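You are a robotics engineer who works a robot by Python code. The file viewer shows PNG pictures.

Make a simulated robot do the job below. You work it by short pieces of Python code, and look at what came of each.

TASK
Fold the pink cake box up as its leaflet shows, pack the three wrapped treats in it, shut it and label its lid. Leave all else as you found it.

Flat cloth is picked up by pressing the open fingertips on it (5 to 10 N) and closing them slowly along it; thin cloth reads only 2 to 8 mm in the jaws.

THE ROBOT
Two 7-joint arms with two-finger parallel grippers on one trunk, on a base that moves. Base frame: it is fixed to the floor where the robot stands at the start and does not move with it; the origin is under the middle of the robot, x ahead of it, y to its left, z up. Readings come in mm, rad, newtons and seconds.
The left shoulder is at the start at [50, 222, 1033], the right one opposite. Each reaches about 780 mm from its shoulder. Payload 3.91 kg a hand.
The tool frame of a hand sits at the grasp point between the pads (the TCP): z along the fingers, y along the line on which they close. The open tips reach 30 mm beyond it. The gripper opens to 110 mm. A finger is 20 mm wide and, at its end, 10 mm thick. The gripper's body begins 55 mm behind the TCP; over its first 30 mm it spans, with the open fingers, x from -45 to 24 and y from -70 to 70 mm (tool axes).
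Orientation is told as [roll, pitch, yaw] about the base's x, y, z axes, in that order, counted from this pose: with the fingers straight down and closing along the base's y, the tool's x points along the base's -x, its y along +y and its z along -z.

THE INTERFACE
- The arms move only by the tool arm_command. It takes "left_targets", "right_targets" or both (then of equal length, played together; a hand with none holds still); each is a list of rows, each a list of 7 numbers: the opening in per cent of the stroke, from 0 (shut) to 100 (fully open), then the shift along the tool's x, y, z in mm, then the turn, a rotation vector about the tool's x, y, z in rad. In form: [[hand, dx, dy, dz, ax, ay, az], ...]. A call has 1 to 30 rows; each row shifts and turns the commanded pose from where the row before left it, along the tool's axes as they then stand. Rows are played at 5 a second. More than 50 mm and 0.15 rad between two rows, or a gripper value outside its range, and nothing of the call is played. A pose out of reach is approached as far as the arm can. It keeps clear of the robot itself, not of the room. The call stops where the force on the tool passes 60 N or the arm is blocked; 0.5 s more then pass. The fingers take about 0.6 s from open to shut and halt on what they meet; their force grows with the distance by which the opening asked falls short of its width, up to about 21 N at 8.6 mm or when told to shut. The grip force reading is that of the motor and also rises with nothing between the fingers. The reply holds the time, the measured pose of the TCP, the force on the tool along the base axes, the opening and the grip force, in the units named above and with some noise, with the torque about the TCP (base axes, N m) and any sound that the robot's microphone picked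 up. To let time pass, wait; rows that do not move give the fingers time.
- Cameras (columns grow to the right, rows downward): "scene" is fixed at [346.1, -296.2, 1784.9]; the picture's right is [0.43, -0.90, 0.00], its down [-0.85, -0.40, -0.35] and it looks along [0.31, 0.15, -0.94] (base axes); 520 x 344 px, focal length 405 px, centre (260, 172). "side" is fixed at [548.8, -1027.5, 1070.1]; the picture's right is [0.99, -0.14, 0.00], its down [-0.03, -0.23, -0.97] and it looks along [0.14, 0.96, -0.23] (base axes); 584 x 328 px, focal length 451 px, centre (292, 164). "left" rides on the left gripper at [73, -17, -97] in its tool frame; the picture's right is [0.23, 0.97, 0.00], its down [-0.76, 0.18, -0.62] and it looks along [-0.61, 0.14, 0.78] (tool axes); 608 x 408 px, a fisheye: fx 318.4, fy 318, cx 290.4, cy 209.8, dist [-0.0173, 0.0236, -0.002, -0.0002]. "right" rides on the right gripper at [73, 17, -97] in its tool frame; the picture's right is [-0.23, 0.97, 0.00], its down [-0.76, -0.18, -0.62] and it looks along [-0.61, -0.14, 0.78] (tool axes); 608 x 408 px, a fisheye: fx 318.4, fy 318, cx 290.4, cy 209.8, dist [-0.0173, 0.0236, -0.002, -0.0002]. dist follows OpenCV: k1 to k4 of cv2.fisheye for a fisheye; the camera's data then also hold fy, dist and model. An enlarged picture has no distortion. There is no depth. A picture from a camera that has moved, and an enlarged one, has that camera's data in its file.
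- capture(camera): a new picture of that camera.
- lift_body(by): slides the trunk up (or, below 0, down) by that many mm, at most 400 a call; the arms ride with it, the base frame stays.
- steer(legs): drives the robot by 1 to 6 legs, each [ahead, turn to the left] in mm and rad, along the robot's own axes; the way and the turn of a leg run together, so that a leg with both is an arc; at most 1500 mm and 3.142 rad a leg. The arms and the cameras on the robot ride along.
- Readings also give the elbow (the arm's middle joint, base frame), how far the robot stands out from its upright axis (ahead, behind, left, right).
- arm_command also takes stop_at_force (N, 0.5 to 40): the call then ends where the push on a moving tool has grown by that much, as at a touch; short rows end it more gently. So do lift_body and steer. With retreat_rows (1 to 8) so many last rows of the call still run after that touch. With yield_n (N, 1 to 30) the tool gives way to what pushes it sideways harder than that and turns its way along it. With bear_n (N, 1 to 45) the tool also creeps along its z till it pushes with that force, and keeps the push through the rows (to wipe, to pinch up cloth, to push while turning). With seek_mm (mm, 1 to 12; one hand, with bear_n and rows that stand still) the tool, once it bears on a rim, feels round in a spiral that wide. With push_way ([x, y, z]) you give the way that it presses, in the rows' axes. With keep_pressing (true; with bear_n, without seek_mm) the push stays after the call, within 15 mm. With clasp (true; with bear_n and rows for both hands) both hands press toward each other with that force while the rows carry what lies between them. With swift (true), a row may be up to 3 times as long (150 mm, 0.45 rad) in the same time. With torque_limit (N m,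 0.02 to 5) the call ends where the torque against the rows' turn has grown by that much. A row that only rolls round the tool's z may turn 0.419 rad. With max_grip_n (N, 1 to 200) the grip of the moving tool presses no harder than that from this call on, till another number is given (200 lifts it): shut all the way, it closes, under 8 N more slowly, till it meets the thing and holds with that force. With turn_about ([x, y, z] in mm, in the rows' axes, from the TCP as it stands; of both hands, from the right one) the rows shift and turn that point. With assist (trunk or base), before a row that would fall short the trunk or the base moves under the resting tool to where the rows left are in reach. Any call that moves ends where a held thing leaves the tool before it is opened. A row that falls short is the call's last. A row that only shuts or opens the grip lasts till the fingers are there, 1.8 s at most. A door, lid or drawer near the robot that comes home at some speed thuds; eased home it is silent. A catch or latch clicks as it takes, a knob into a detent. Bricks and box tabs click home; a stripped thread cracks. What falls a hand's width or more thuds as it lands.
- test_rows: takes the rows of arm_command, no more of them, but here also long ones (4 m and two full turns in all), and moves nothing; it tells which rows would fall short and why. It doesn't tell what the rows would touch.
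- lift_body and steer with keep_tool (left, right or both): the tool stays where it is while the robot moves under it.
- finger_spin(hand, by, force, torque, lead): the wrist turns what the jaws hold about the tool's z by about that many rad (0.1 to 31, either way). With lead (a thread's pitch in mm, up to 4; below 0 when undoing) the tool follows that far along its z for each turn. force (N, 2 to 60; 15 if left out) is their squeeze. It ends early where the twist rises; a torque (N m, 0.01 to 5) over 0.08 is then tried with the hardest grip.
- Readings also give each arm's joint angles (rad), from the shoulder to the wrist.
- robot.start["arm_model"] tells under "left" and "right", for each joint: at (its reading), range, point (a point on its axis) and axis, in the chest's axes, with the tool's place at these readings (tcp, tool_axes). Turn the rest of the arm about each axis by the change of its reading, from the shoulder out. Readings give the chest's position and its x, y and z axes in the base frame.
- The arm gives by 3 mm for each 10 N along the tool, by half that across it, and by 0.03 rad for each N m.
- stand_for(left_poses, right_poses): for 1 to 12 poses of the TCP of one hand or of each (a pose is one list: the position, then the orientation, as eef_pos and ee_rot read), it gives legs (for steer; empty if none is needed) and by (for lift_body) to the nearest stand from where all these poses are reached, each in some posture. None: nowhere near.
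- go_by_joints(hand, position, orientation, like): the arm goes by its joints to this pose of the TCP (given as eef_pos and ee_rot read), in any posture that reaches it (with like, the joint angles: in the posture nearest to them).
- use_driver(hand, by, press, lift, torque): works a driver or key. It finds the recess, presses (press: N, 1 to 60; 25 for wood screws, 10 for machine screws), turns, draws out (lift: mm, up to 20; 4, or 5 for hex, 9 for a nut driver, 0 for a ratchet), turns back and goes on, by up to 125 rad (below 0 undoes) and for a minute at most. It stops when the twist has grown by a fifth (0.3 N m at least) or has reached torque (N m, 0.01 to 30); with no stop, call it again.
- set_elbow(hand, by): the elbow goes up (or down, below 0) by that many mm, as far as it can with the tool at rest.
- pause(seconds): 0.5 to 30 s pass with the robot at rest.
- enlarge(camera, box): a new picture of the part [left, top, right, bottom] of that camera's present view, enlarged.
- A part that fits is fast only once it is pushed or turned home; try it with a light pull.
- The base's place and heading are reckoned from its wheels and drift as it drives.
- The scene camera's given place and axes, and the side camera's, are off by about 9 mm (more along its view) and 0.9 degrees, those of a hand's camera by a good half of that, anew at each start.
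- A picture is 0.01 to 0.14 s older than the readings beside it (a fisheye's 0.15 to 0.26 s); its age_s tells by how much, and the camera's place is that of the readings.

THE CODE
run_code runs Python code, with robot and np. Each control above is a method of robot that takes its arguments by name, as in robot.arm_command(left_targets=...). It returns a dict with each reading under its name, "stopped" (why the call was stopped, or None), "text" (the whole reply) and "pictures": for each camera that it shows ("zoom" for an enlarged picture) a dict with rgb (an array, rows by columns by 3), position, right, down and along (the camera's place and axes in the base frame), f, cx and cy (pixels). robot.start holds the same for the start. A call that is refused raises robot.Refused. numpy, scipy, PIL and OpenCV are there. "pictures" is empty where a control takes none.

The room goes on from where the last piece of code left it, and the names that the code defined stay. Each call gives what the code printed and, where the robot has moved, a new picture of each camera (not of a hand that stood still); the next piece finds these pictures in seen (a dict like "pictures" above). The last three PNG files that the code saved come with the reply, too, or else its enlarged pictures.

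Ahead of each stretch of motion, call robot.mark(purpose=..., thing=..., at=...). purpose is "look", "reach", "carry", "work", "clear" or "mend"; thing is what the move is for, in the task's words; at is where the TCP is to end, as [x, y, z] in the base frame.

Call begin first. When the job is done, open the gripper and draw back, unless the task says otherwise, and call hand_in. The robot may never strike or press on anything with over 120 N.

Request:
begin()

```text
The code runs in /workdir/runs/start0.
t: 0.0
left_eef_pos: [447.9, 267.2, 939.7]
left_ee_rot: [0.0, -0.001, 0.001]
left_contact_force: [-0.7, -0.4, -0.4]
left_ft_torque: [-0.03, 0.0, -0.02]
left_finger_gap: 109.9
left_grasp_force: 0.0
left_joint angles: [1.4, 0.878, -1.009, 1.723, 1.522, -2.011, 0.803]
left_elbow: [251.9, 441.0, 1010.1]
right_eef_pos: [385.8, -117.8, 945.3]
right_ee_rot: [0.0, 0.002, 0.0]
right_contact_force: [0.7, -0.5, 0.0]
right_ft_torque: [0.02, -0.01, -0.01]
right_finger_gap: 110.1
right_grasp_force: 0.1
right_joint angles: [1.573, 0.613, -1.218, 1.93, -1.44, 1.901, -1.803]
right_elbow: [304.3, -379.4, 1040.4]
trunk travel left (down, up): [-275.0, 207.0]
robot x, y, heading: [-1.2, -3.4, 0.002]
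stands out: [496.0, 293.0, 513.0, 444.0]
chest position: [0.8, -0.2, 1034.4]
chest axes: [[1.0, 0.0, 0.0], [0.0, 1.0, 0.0], [0.0, 0.0, 1.0]]
at 0 s; pictures: scene, right, left, side
```

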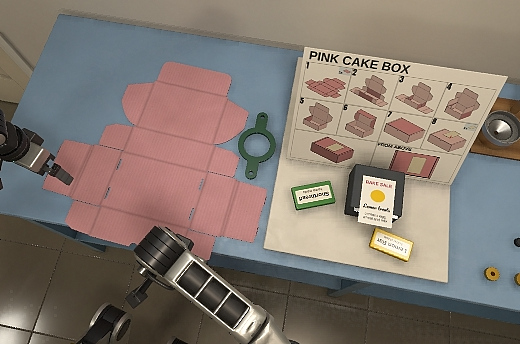

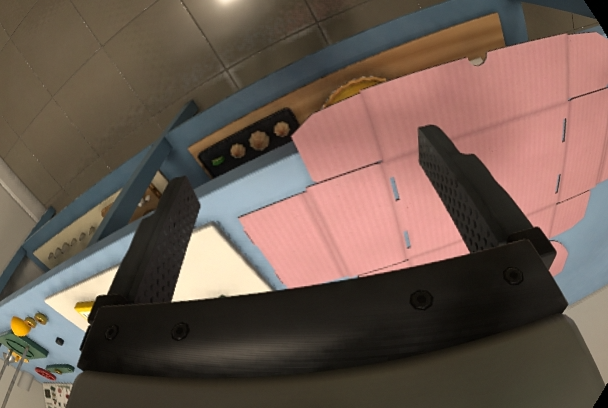

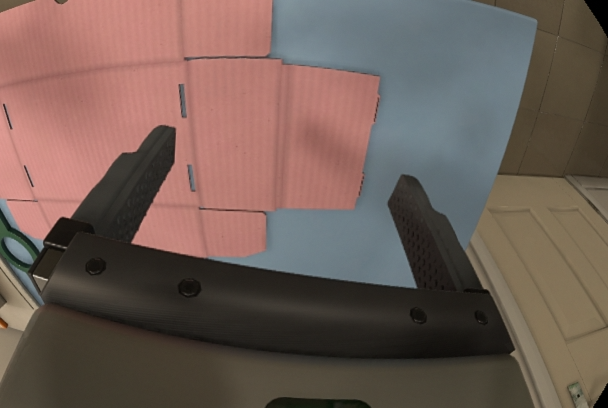

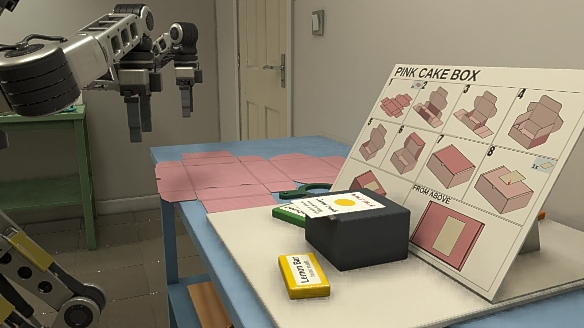

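```python
from PIL import Image
import pprint
print(robot.start.keys())
for k,v in robot.start['pictures'].items():
    print(k,{a:(b if a!='rgb' else b.shape) for a,b in v.items()})
def z(cam,box,name=None):
    r=robot.enlarge(camera=cam,box=box)
    p=r['pictures']['zoom']
    if name: Image.fromarray(p['rgb']).save(name)
    return p
p=z('scene',[290,40,400,120],'a.png');print(p['rgb'].shape,{a:b for a,b in p.items() if a!='rgb'})
p=z('scene',[390,50,510,140],'b.png')
p=z('scene',[280,100,400,180],'c.png')
pprint.pprint(robot.start['arm_model'])
```

```text
dict_keys(['stopped', 'text', 't', 'left_eef_pos', 'left_ee_rot', 'left_contact_force', 'left_ft_torque', 'left_finger_gap', 'left_grasp_force', 'left_joint angles', 'left_elbow', 'right_eef_pos', 'right_ee_rot', 'right_contact_force', 'right_ft_torque', 'right_finger_gap', 'right_grasp_force', 'right_joint angles', 'right_elbow', 'trunk travel left (down, up)', 'robot x, y, heading', 'stands out', 'chest position', 'chest axes', 'pictures', 'arm_model'])
scene {'position': array([ 346.1, -296.2, 1784.9]), 'right': array([ 0.4257, -0.9048,  0.    ]), 'down': array([-0.8491, -0.3995, -0.3456]), 'along': array([ 0.3127,  0.1471, -0.9384]), 'f': 404.6, 'cx': 260.0, 'cy': 172.0, 'age_s': 0.097, 'rgb': (344, 520, 3)}
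right {'position': array([ 312.8, -101.2, 1044.2]), 'right': array([ 2.267e-01,  9.739e-01, -4.000e-04]), 'down': array([ 0.7624, -0.1772,  0.6224]), 'along': array([ 0.6062, -0.1414, -0.7827]), 'f': 318.4, 'cx': 290.4, 'cy': 209.8, 'fy': 318.0, 'dist': array([-0.0173,  0.0236, -0.002 , -0.0002]), 'model': 'fisheye', 'age_s': 0.19, 'rgb': (408, 608, 3)}
left {'position': array([ 375. ,  249.3, 1037.7]), 'right': array([-2.289e-01,  9.734e-01,  2.000e-04]), 'down': array([0.7626, 0.1791, 0.6216]), 'along': array([ 0.6051,  0.1424, -0.7833]), 'f': 318.4, 'cx': 290.4, 'cy': 209.8, 'fy': 318.0, 'dist': array([-0.0173,  0.0236, -0.002 , -0.0002]), 'model': 'fisheye', 'age_s': 0.202, 'rgb': (408, 608, 3)}
side {'position': array([  548.8, -1027.5,  1070.1]), 'right': array([ 0.9901, -0.1401,  0.    ]), 'down': array([-0.0324, -0.2292, -0.9728]), 'along': array([ 0.1363,  0.9633, -0.2315]), 'f': 450.6, 'cx': 292.0, 'cy': 164.0, 'age_s': 0.095, 'rgb': (328, 584, 3)}
(344, 520, 3) {'position': array([ 346.1, -296.2, 1784.9]), 'right': array([ 0.4257, -0.9048,  0.    ]), 'down': array([-0.8491, -0.3995, -0.3456]), 'along': array([ 0.3127,  0.1471, -0.9384]), 'f': 1739.6, 'cx': -105.5, 'cy': 567.6, 'age_s': 0.097}
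{'left': {'at': [1.39923, 0.87842, -1.00932, 1.72334, 1.5214, -2.0101, 0.80372],
          'axis': [[0.0, -1.0, 0.0],
                   [0.1708, 0.0, 0.9853],
                   [-0.629, -0.7698, 0.109],
                   [0.2593, -0.3399, -0.904],
                   [-0.6289, 0.651, -0.4251],
                   [-0.7193, -0.6947, 0.0003],
                   [0.0003, 0.0001, 1.0]],
          'point': [[50.0, 157.8, 0.0],
                    [50.0, 222.2, 0.0],
                    [106.2, 291.0, -9.7],
                    [251.8, 440.5, -24.2],
                    [324.5, 394.1, 14.1],
                    [447.6, 266.6, 97.4],
                    [447.6, 266.6, 42.4]],
          'range': [[-1.15192, 2.96706],
                    [-0.40143, 2.56563],
                    [-2.56563, 2.56563],
                    [0.03491, 2.51327],
                    [-2.86234, 2.86234],
                    [-2.00713, 2.00713],
                    [-3.00197, 3.00197]],
          'slides': [False, False, False, False, False, False, False],
          'tcp': [447.6, 266.6, -92.6],
          'tool_axes': [[-1.0, -0.0009, 0.0003],
                        [-0.0009, 1.0, -0.0001],
                        [-0.0003, -0.0001, -1.0]]},
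 'right': {'at': [1.57219,
                  0.61279,
                  -1.21789,
                  1.93033,
                  -1.44059,
                  1.90066,
                  -1.80223],
           'axis': [[0.0, -1.0, 0.0],
                    [0.0014, 0.0, -1.0],
                    [0.8181, -0.5751, 0.0011],
                    [-0.2, -0.2827, 0.9381],
                    [0.217, 0.9209, 0.3238],
                    [-0.9733, 0.2293, -0.0001],
                    [0.0001, -0.0001, -1.0]],
           'point': [[50.0, -157.8, 0.0],
                     [50.0, -222.2, 0.0],
                     [123.0, -273.6, 0.1],
                     [304.2, -378.0, 7.3],
                     [343.3, -298.5, 39.6],
                     [385.8, -118.2, 103.0],
                     [385.8, -118.2, 48.0]],
           'range': [[-1.15192, 2.96706],
                     [-0.40143, 2.56563],
                     [-2.56563, 2.56563],
                     [0.03491, 2.51327],
                     [-2.86234, 2.86234],
                     [-2.00713, 2.00713],
                     [-3.00197, 3.00197]],
           'slides': [False, False, False, False, False, False, False],
           'tcp': [385.9, -118.2, -87.0],
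           'tool_axes': [[-1.0, 0.0, -0.0001],
                         [0.0, 1.0, -0.0001],
                         [0.0001, -0.0001, -1.0]]}}
at 0 s; pictures: a.png, b.png, c.png
```

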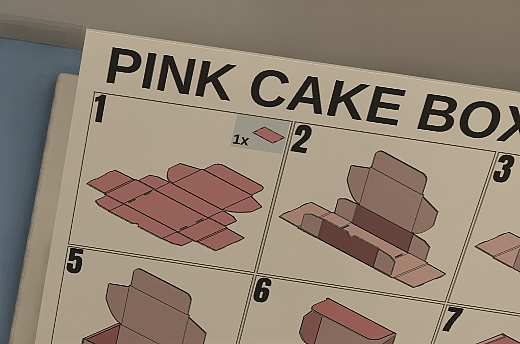

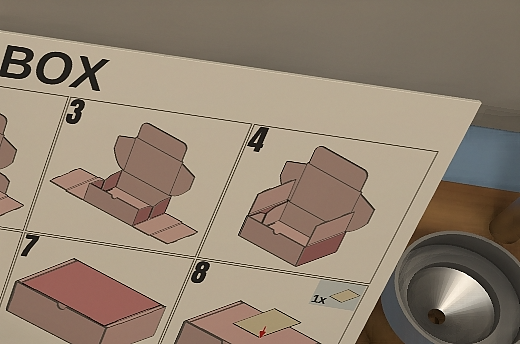

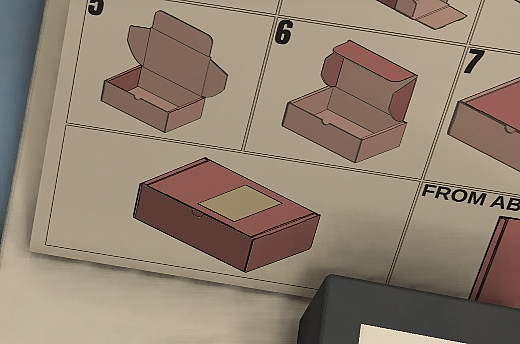

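```python
def zz(cam,boxes,name,cols=2,scale=1):
    ims=[z(cam,b)['rgb'] for b in boxes]
    h=max(i.shape[0] for i in ims);w=max(i.shape[1] for i in ims)
    rows=(len(ims)+cols-1)//cols
    o=np.zeros((h*rows,w*cols,3),np.uint8)
    for k,i in enumerate(ims):
        o[(k//cols)*h:(k//cols)*h+i.shape[0],(k%cols)*w:(k%cols)*w+i.shape[1]]=i
    im=Image.fromarray(o)
    if scale!=1: im=im.resize((int(im.width*scale),int(im.height*scale)),Image.LANCZOS)
    im.save(name)
zz('scene',[[298,60,358,102],[340,65,400,110],[385,72,445,117],[432,80,492,125]],'a.png',scale=1.4)
zz('scene',[[288,95,348,137],[332,100,392,143],[375,108,435,150],[420,115,480,158]],'b.png',scale=1.4)
zz('scene',[[295,128,365,175],[372,138,448,188],[335,160,415,230],[280,175,350,220]],'c.png',scale=1.4)
```

```text
at 0 s; pictures: a.png, b.png, c.png
```

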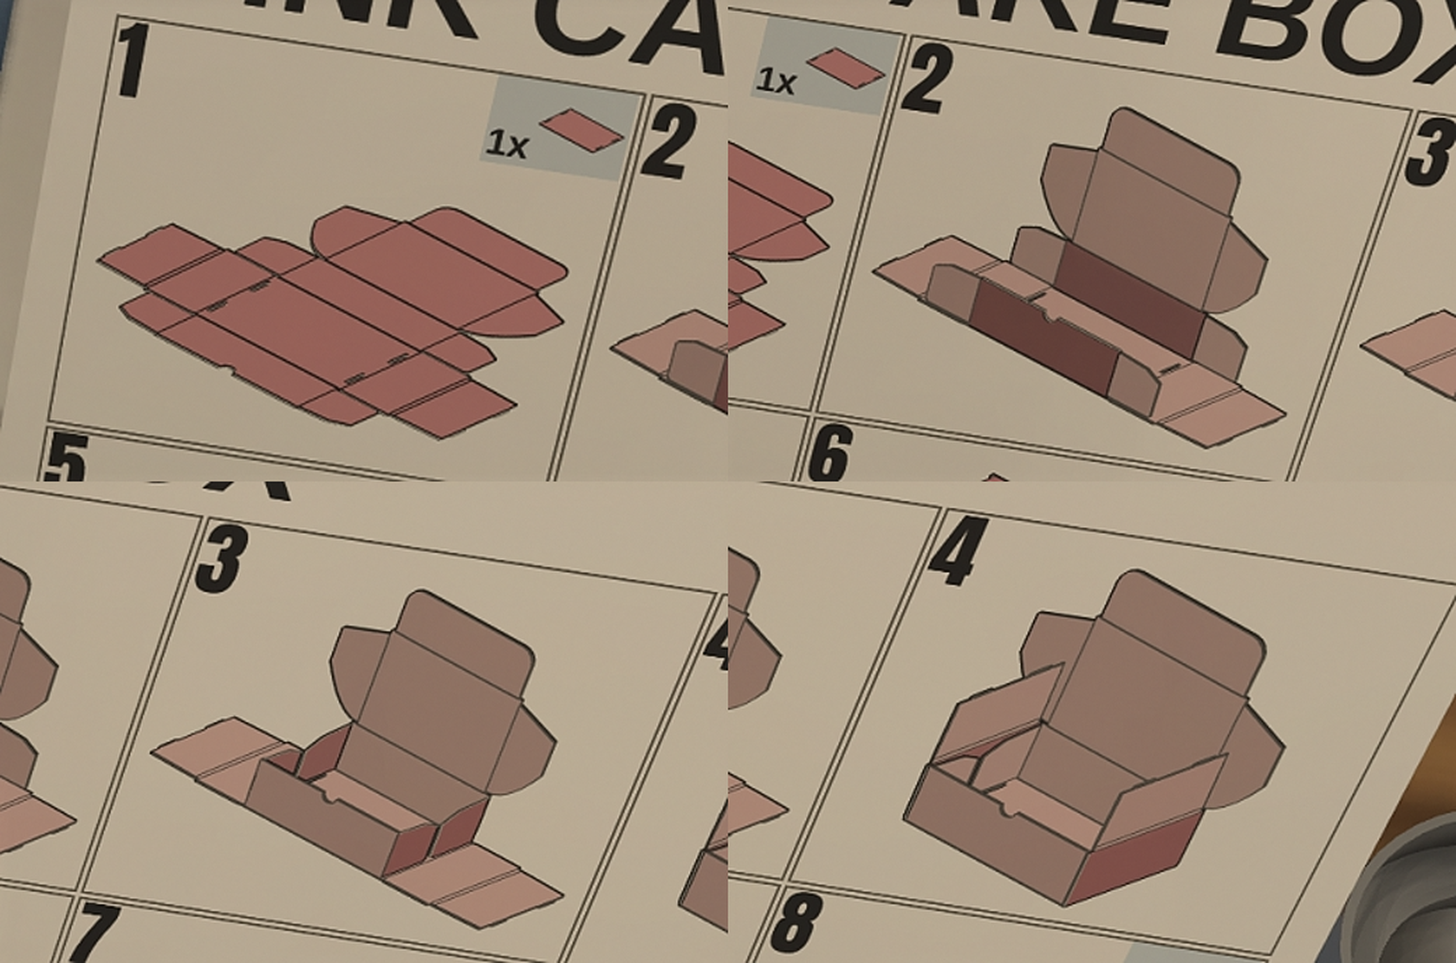

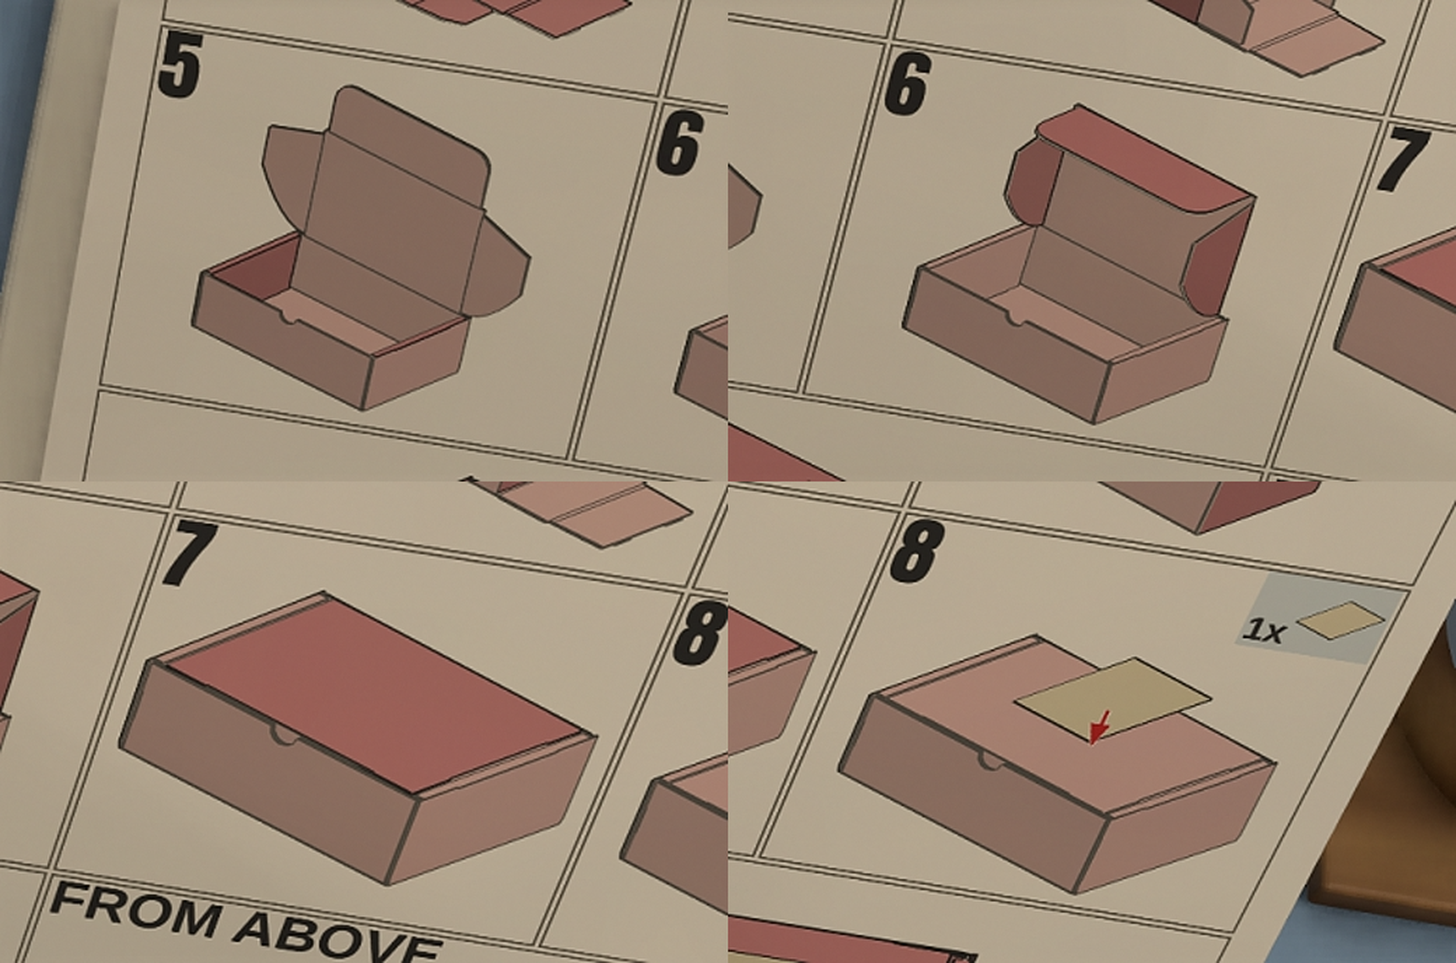

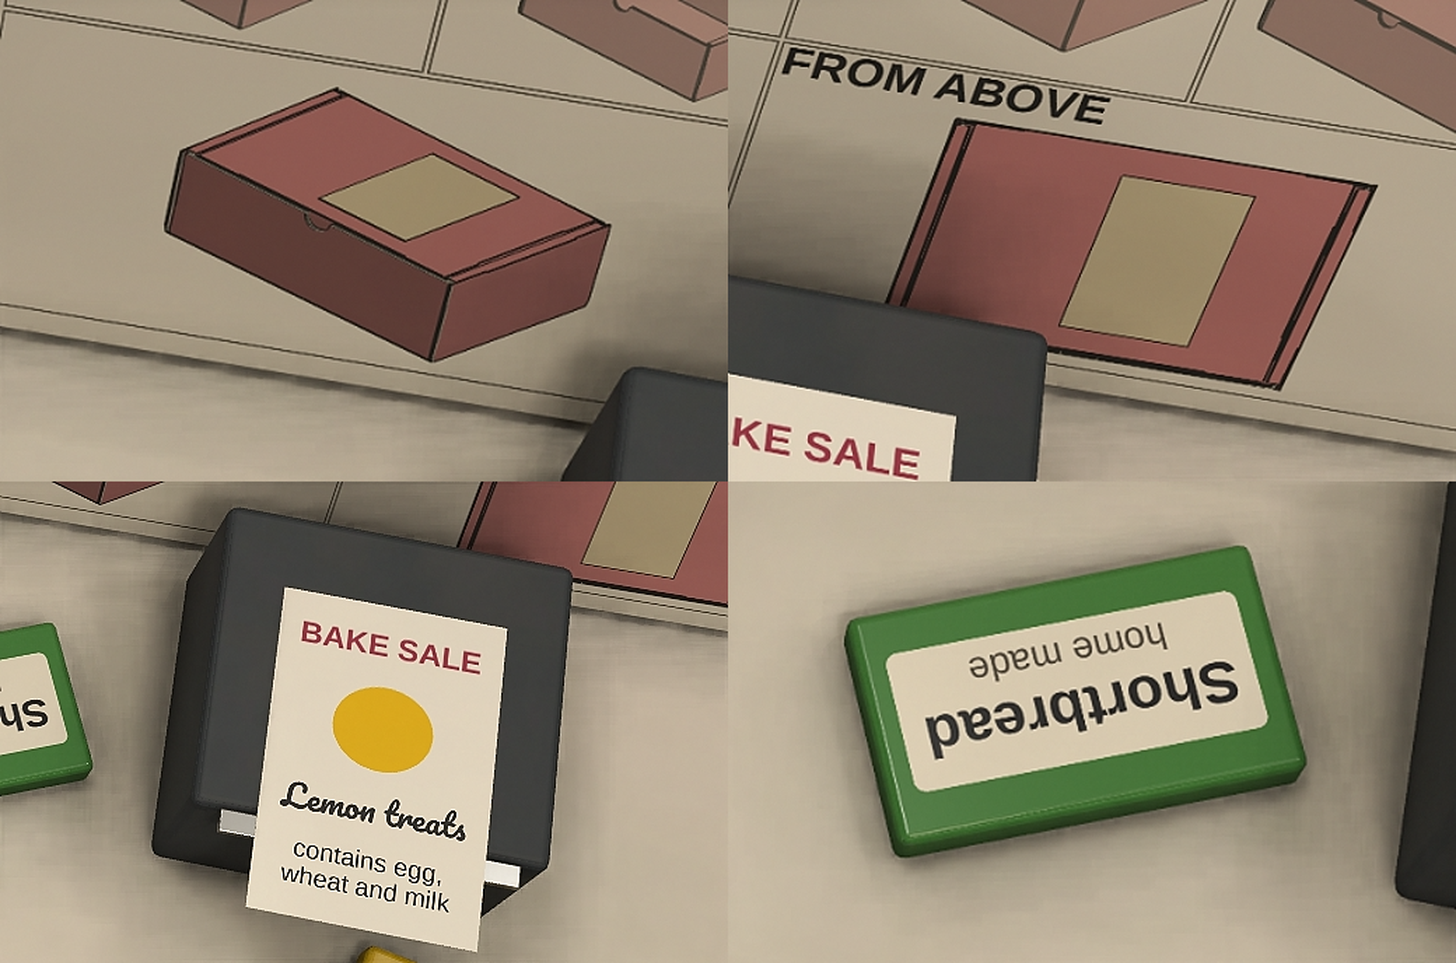

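```python
zz('scene',[[0,0,260,172],[260,0,520,172],[0,172,260,344],[260,172,520,344]],'a.png',scale=1.4)
zz('side',[[140,120,360,244],[260,170,420,260],[260,230,420,320],[430,170,584,260]],'b.png',scale=1.3)
zz('right',[[0,180,300,408],[150,0,450,200],[300,0,608,220],[0,270,120,408]],'c.png',scale=1.2)
```

```text
at 0 s; pictures: a.png, b.png, c.png
```

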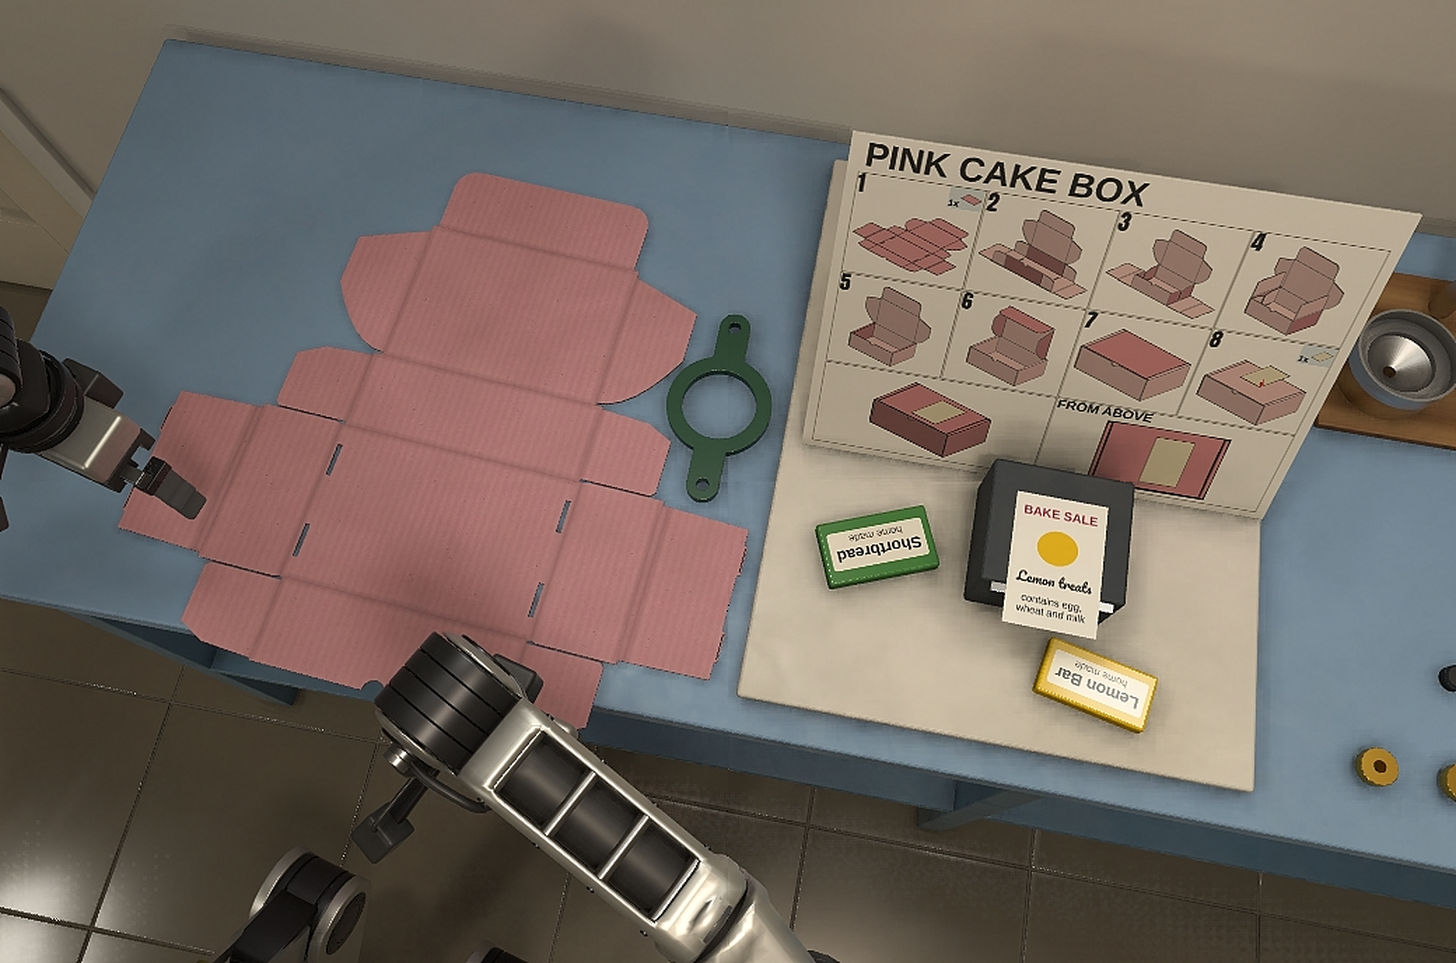

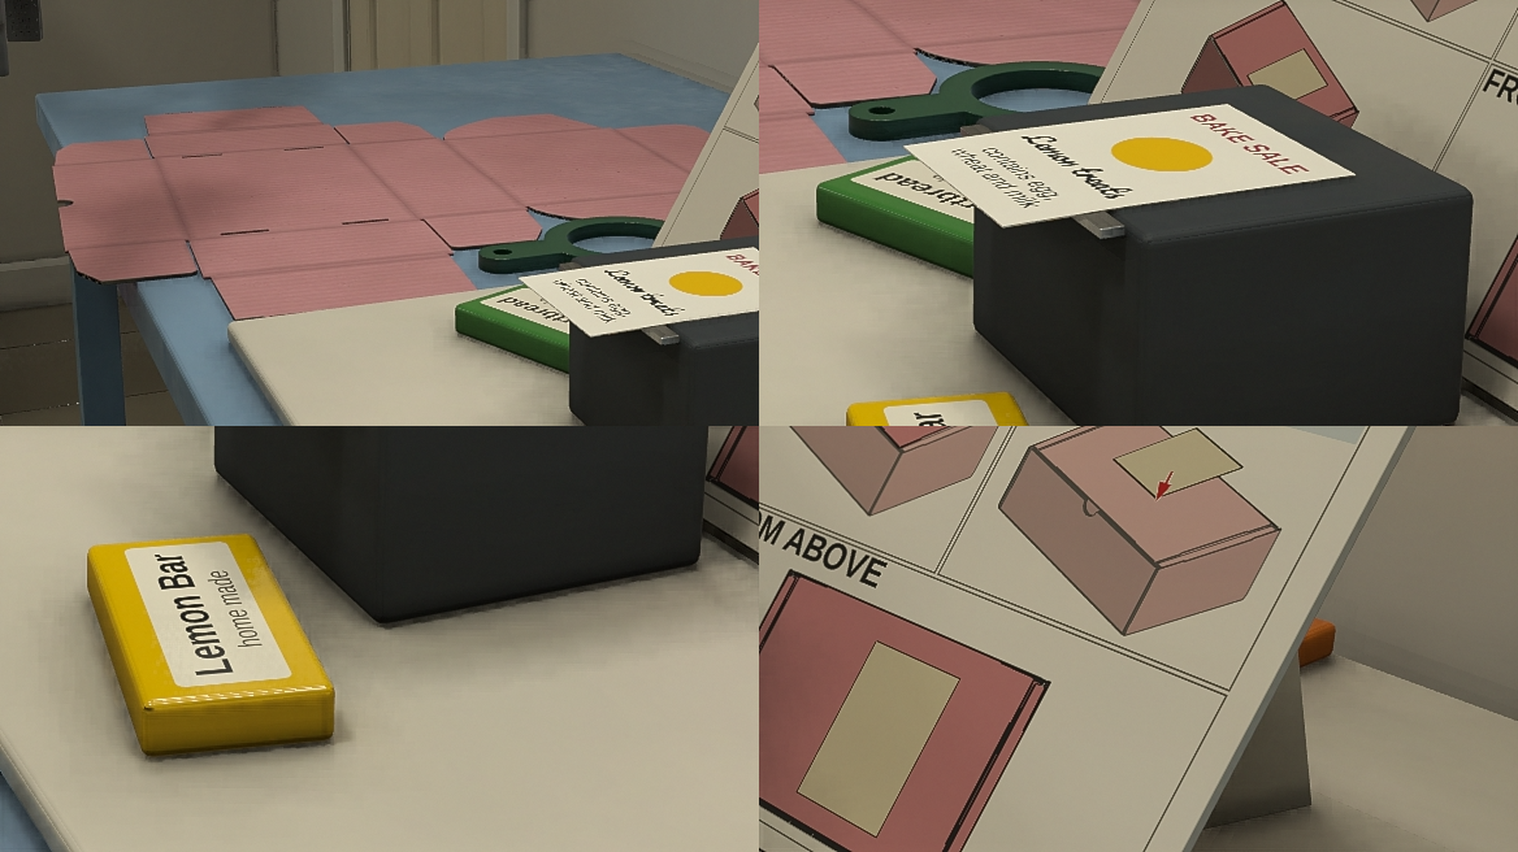

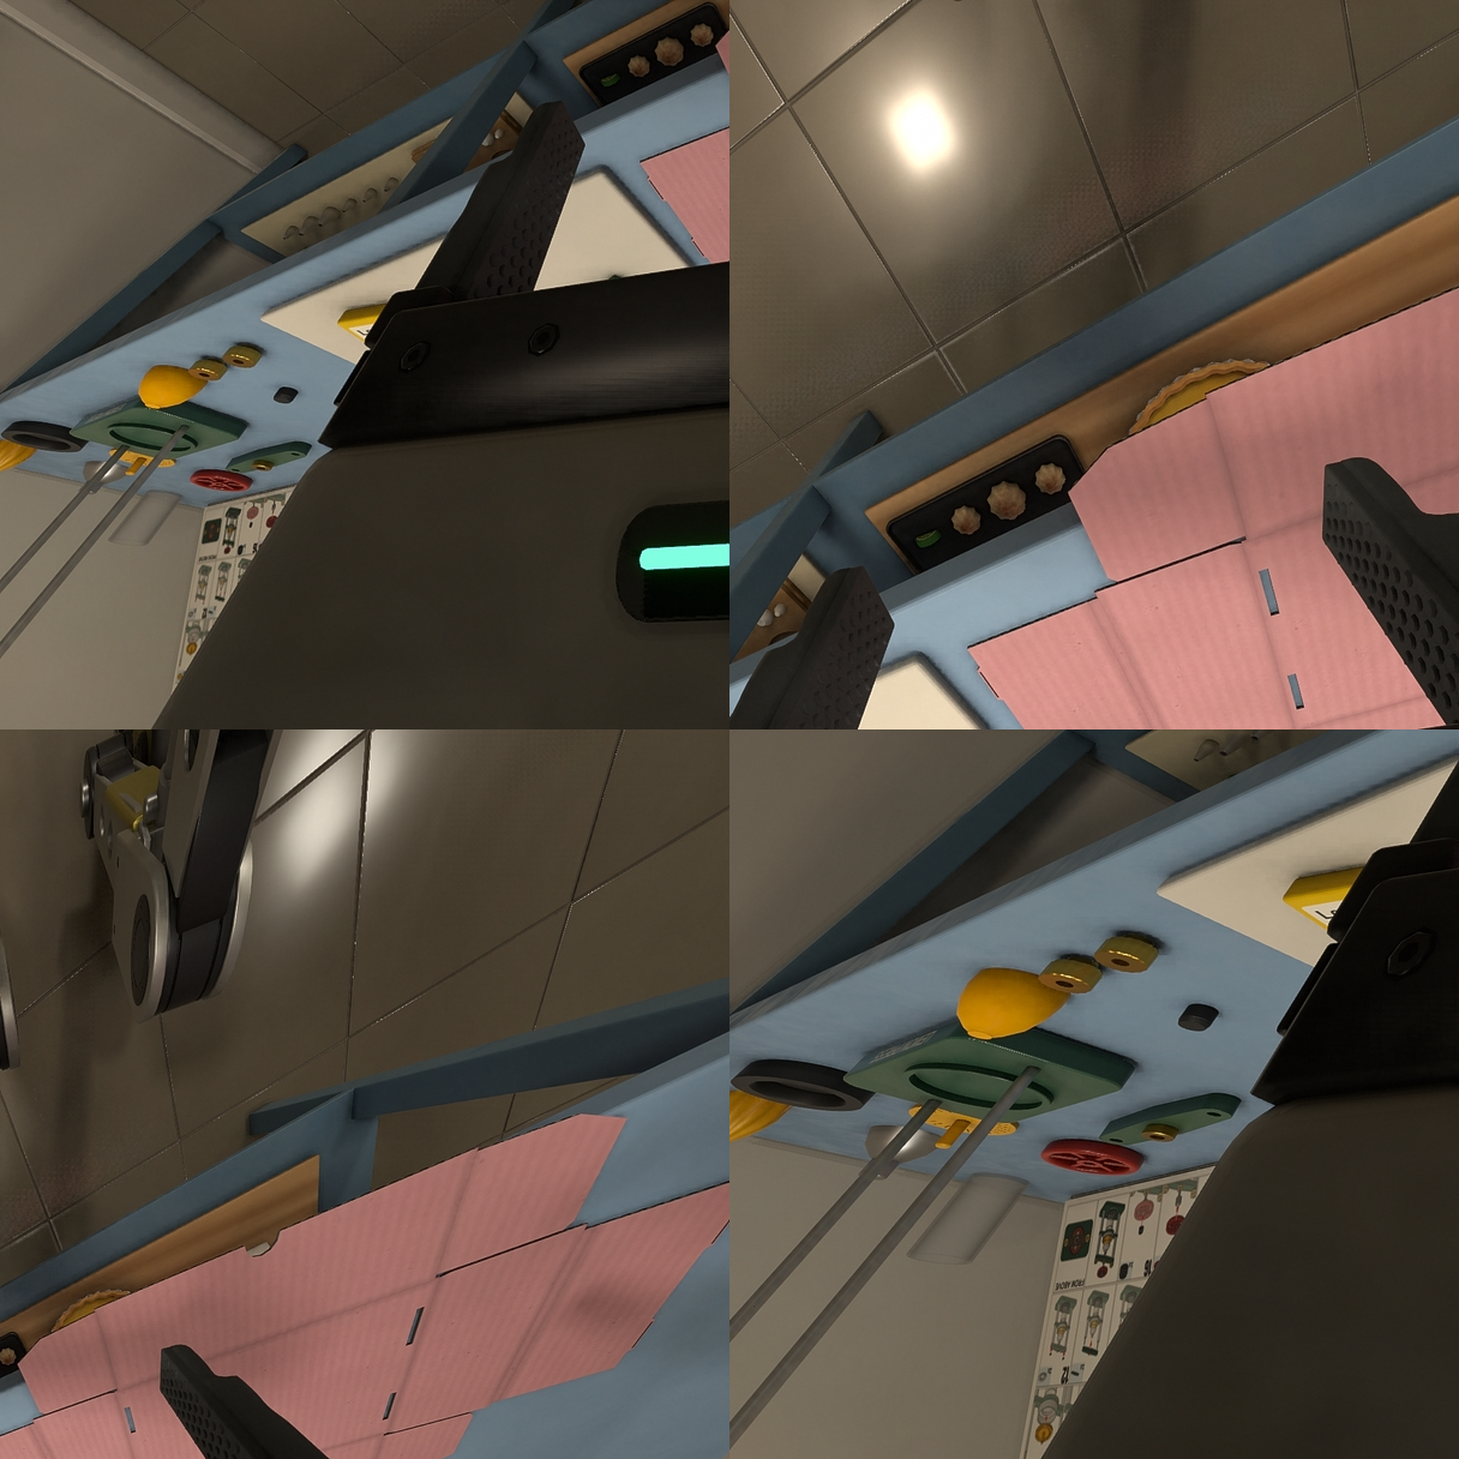

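```python
import cv2, pickle, time
from scipy.spatial.transform import Rotation as Rot
from scipy.optimize import least_squares
np.set_printoptions(precision=3,suppress=True,linewidth=160)
def camR(p): 
    M=np.array([p['right'],p['down'],p['along']],float).T
    U,_,Vt=np.linalg.svd(M); return U@Vt
def ray(p,u,v):
    x=(u-p['cx'])/p['f']; y=(v-p['cy'])/p.get('fy',p['f'])
    if p.get('model')=='fisheye':
        k=p['dist']; rd=np.hypot(x,y); th=rd
        for _ in range(20):
            th=rd/(1+k[0]*th**2+k[1]*th**4+k[2]*th**6+k[3]*th**8)
        d=np.array([x/rd*np.sin(th),y/rd*np.sin(th),np.cos(th)])
    else: d=np.array([x,y,1.]); d/=np.linalg.norm(d)
    return np.array(p['position'],float),camR(p)@d
def proj(p,X):
    X=np.asarray(X,float); c=(X-p['position'])@camR(p)
    if p.get('model')=='fisheye':
        k=p['dist']; r=np.hypot(c[...,0],c[...,1])+1e-9; th=np.arctan2(r,c[...,2])
        rd=th*(1+k[0]*th**2+k[1]*th**4+k[2]*th**6+k[3]*th**8)
        return np.stack([p['cx']+p['f']*rd*c[...,0]/r,p['cy']+p['fy']*rd*c[...,1]/r],-1)
    return np.stack([p['cx']+p['f']*c[...,0]/c[...,2],p['cy']+p.get('fy',p['f'])*c[...,1]/c[...,2]],-1)
def onz(p,u,v,zv):
    o,d=ray(p,u,v); return o+d*(zv-o[2])/d[2]
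def tri(rays):
    A=np.zeros((3,3));b=np.zeros(3)
    for o,d in rays:
        M=np.eye(3)-np.outer(d,d);A+=M;b+=M@o
    X=np.linalg.solve(A,b)
    return X,[float(np.linalg.norm(np.cross(X-o,d))) for o,d in rays]
def mosaic(cam,box,k=4):
    # one big pinhole picture of a fixed camera made of enlarged tiles
    base=robot.start['pictures'][cam]; H,W=base['rgb'].shape[:2]
    l,t,r,b=box; tw,th=W/k,H/k
    out=np.zeros((int((b-t)*k),int((r-l)*k),3),np.uint8)
    P=dict(base); P['f']=base['f']*k; P['cx']=(base['cx']-l)*k; P['cy']=(base['cy']-t)*k
    yy,xx=np.mgrid[0:out.shape[0],0:out.shape[1]].astype(np.float32)
    y=t
    while y<b:
        x=l
        while x<r:
            x0=min(x,W-tw);y0=min(y,H-th)
            q=z(cam,[x0,y0,x0+tw,y0+th])
            mx=(xx-P['cx'])/P['f']*q['f']+q['cx']; my=(yy-P['cy'])/P['f']*q['f']+q['cy']
            m=(mx>=0)&(my>=0)&(mx<=q['rgb'].shape[1]-1)&(my<=q['rgb'].shape[0]-1)
            w=cv2.remap(q['rgb'],mx.astype(np.float32),my.astype(np.float32),cv2.INTER_LINEAR)
            out[m]=w[m]
            x+=tw-2
        y+=th-2
    P['rgb']=out
    return P
S0=robot.start['pictures']
M0=mosaic('scene',[30,50,290,275],k=5)
Image.fromarray(M0['rgb']).save('a.png')
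L0=z('left',[130,20,420,260]); R0=z('right',[220,90,480,300])
for n,q in(('b',L0),('c',R0)):
    Image.fromarray(q['rgb']).resize((1216,816),Image.LANCZOS).save(n+'.png'); print({a:b for a,b in q.items() if a!='rgb'},q['rgb'].shape)
```

```text
{'position': array([ 375. ,  249.3, 1037.7]), 'right': array([-0.229,  0.973,  0.   ]), 'down': array([0.763, 0.179, 0.622]), 'along': array([ 0.605,  0.142, -0.783]), 'f': 533.3, 'cx': 341.9, 'cy': 459.7, 'age_s': 0.202} (608, 608, 3)
{'position': array([ 312.8, -101.2, 1044.2]), 'right': array([ 0.227,  0.974, -0.   ]), 'down': array([ 0.762, -0.177,  0.622]), 'along': array([ 0.606, -0.141, -0.783]), 'f': 634.4, 'cx': 150.0, 'cy': 342.4, 'age_s': 0.19} (608, 608, 3)
at 0 s; pictures: a.png, b.png, c.png
```

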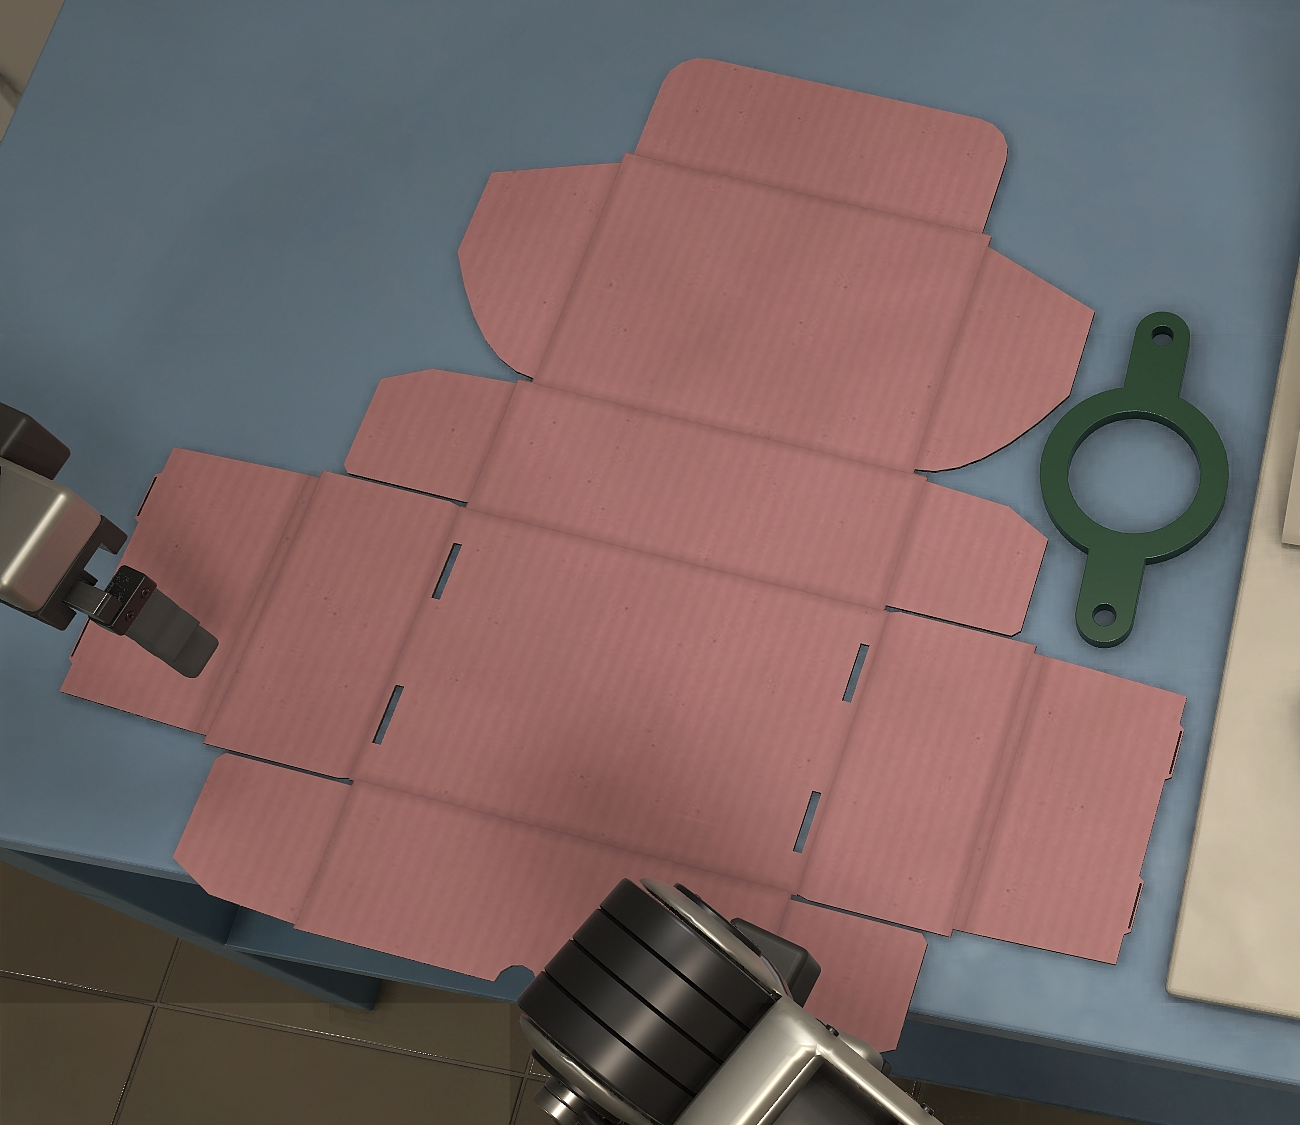

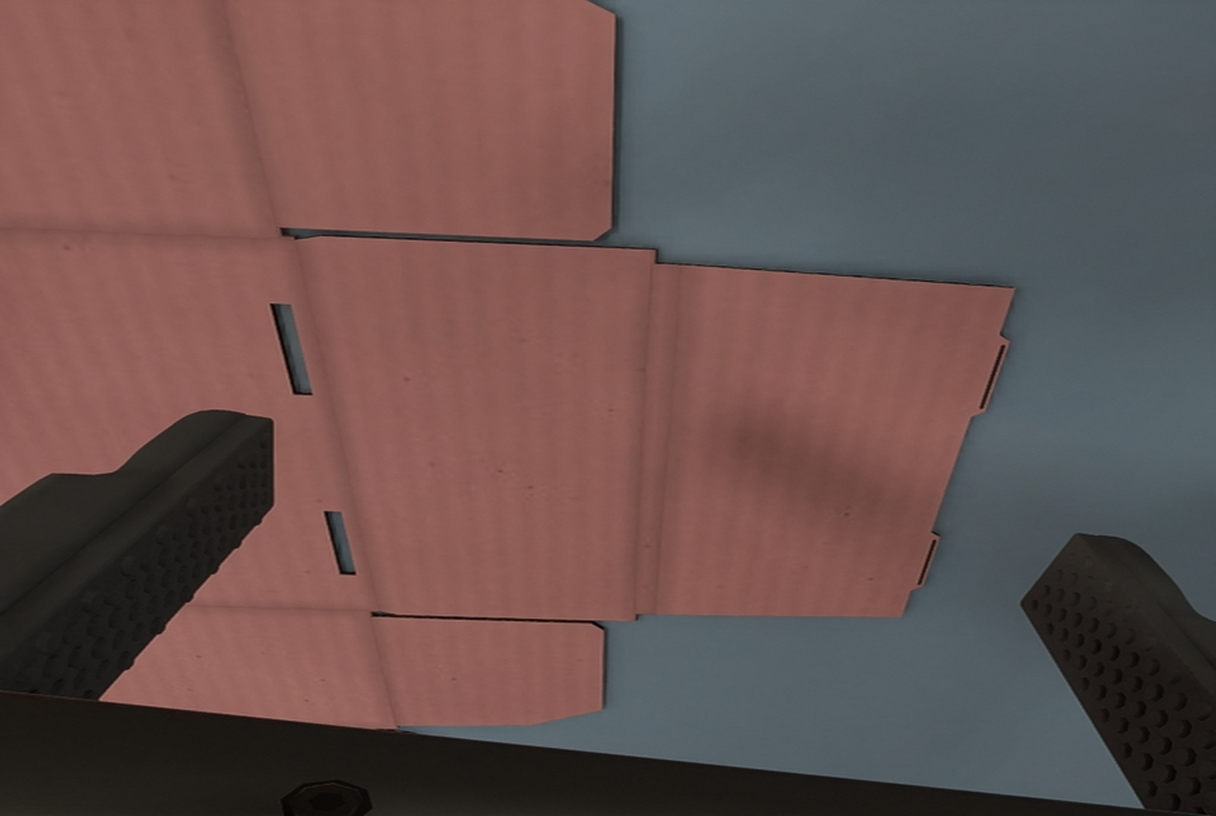

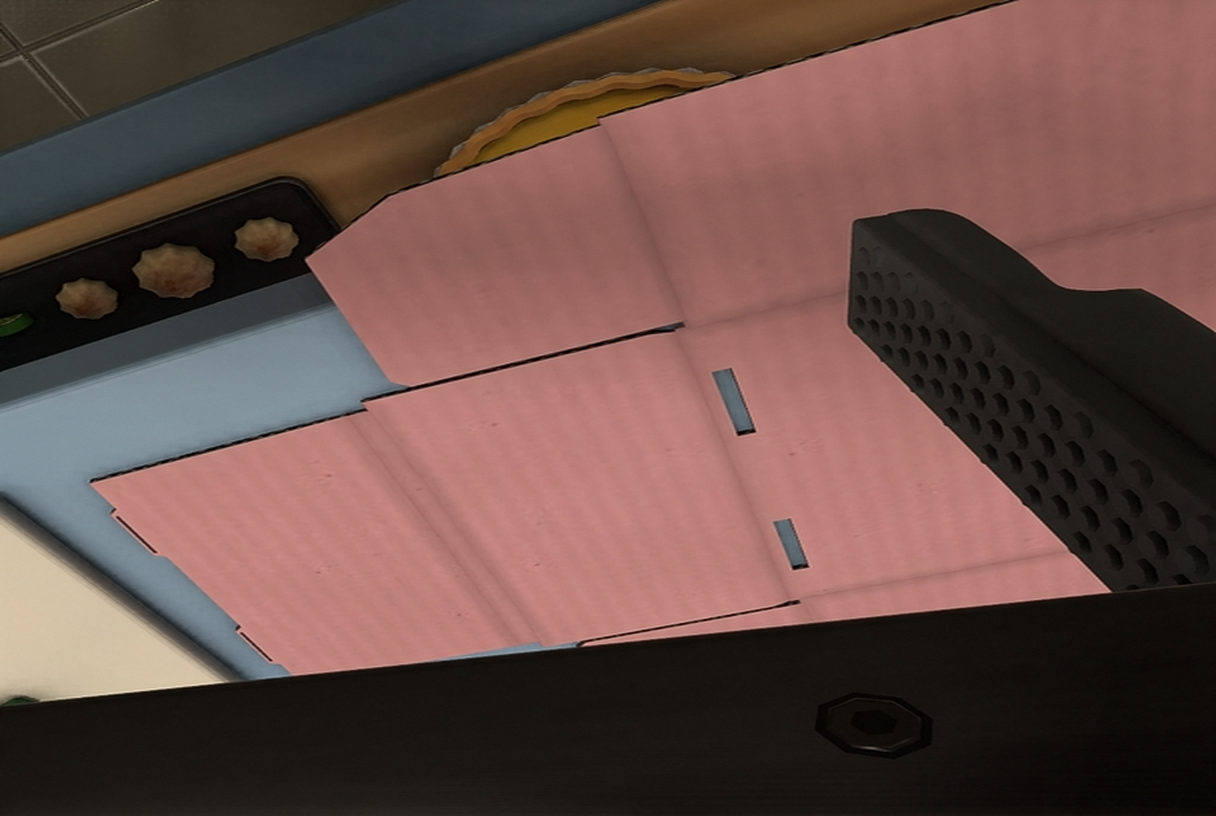

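```python
sy=816/608
prs=[((388,714),L0,(292,349)),((447,571),L0,(340,543)),((61,691),L0,(1015,289)),((174,448),L0,(904,617)),((807,822),R0,(734,401)),((856,673),R0,(791,544)),((1116,963),R0,(91,482))]
for a,q,b in prs:
    print(tri([ray(M0,*a),ray(q,b[0]/2,b[1]/sy)]))
L1=z('left',[0,0,220,220]); R1=z('right',[420,20,608,230])
Image.fromarray(np.hstack([L1['rgb'],R1['rgb']])).save('a.png')
MS=mosaic('side',[140,125,430,260],k=5); Image.fromarray(MS['rgb']).save('b.png')
```

```text
(array([461.744, 184.005, 807.124]), [4.8038624190165935, 4.803862419016642])
(array([537.142, 197.134, 807.004]), [1.129269432547331, 1.129269432547308])
(array([399.667, 306.344, 861.741]), [6.087783372756354, 6.087783372756217])
(array([528.439, 346.186, 827.035]), [4.537178246960154, 4.537178246960082])
(array([498.747, -38.331, 801.884]), [2.9298584682957176, 2.9298584682956887])
(array([580.103, -22.103, 794.553]), [3.4962883922684482, 3.496288392268431])
(array([ 503.576, -202.714,  794.006]), [2.0391572748074194, 2.039157274807427])
at 0 s; pictures: a.png, b.png
```

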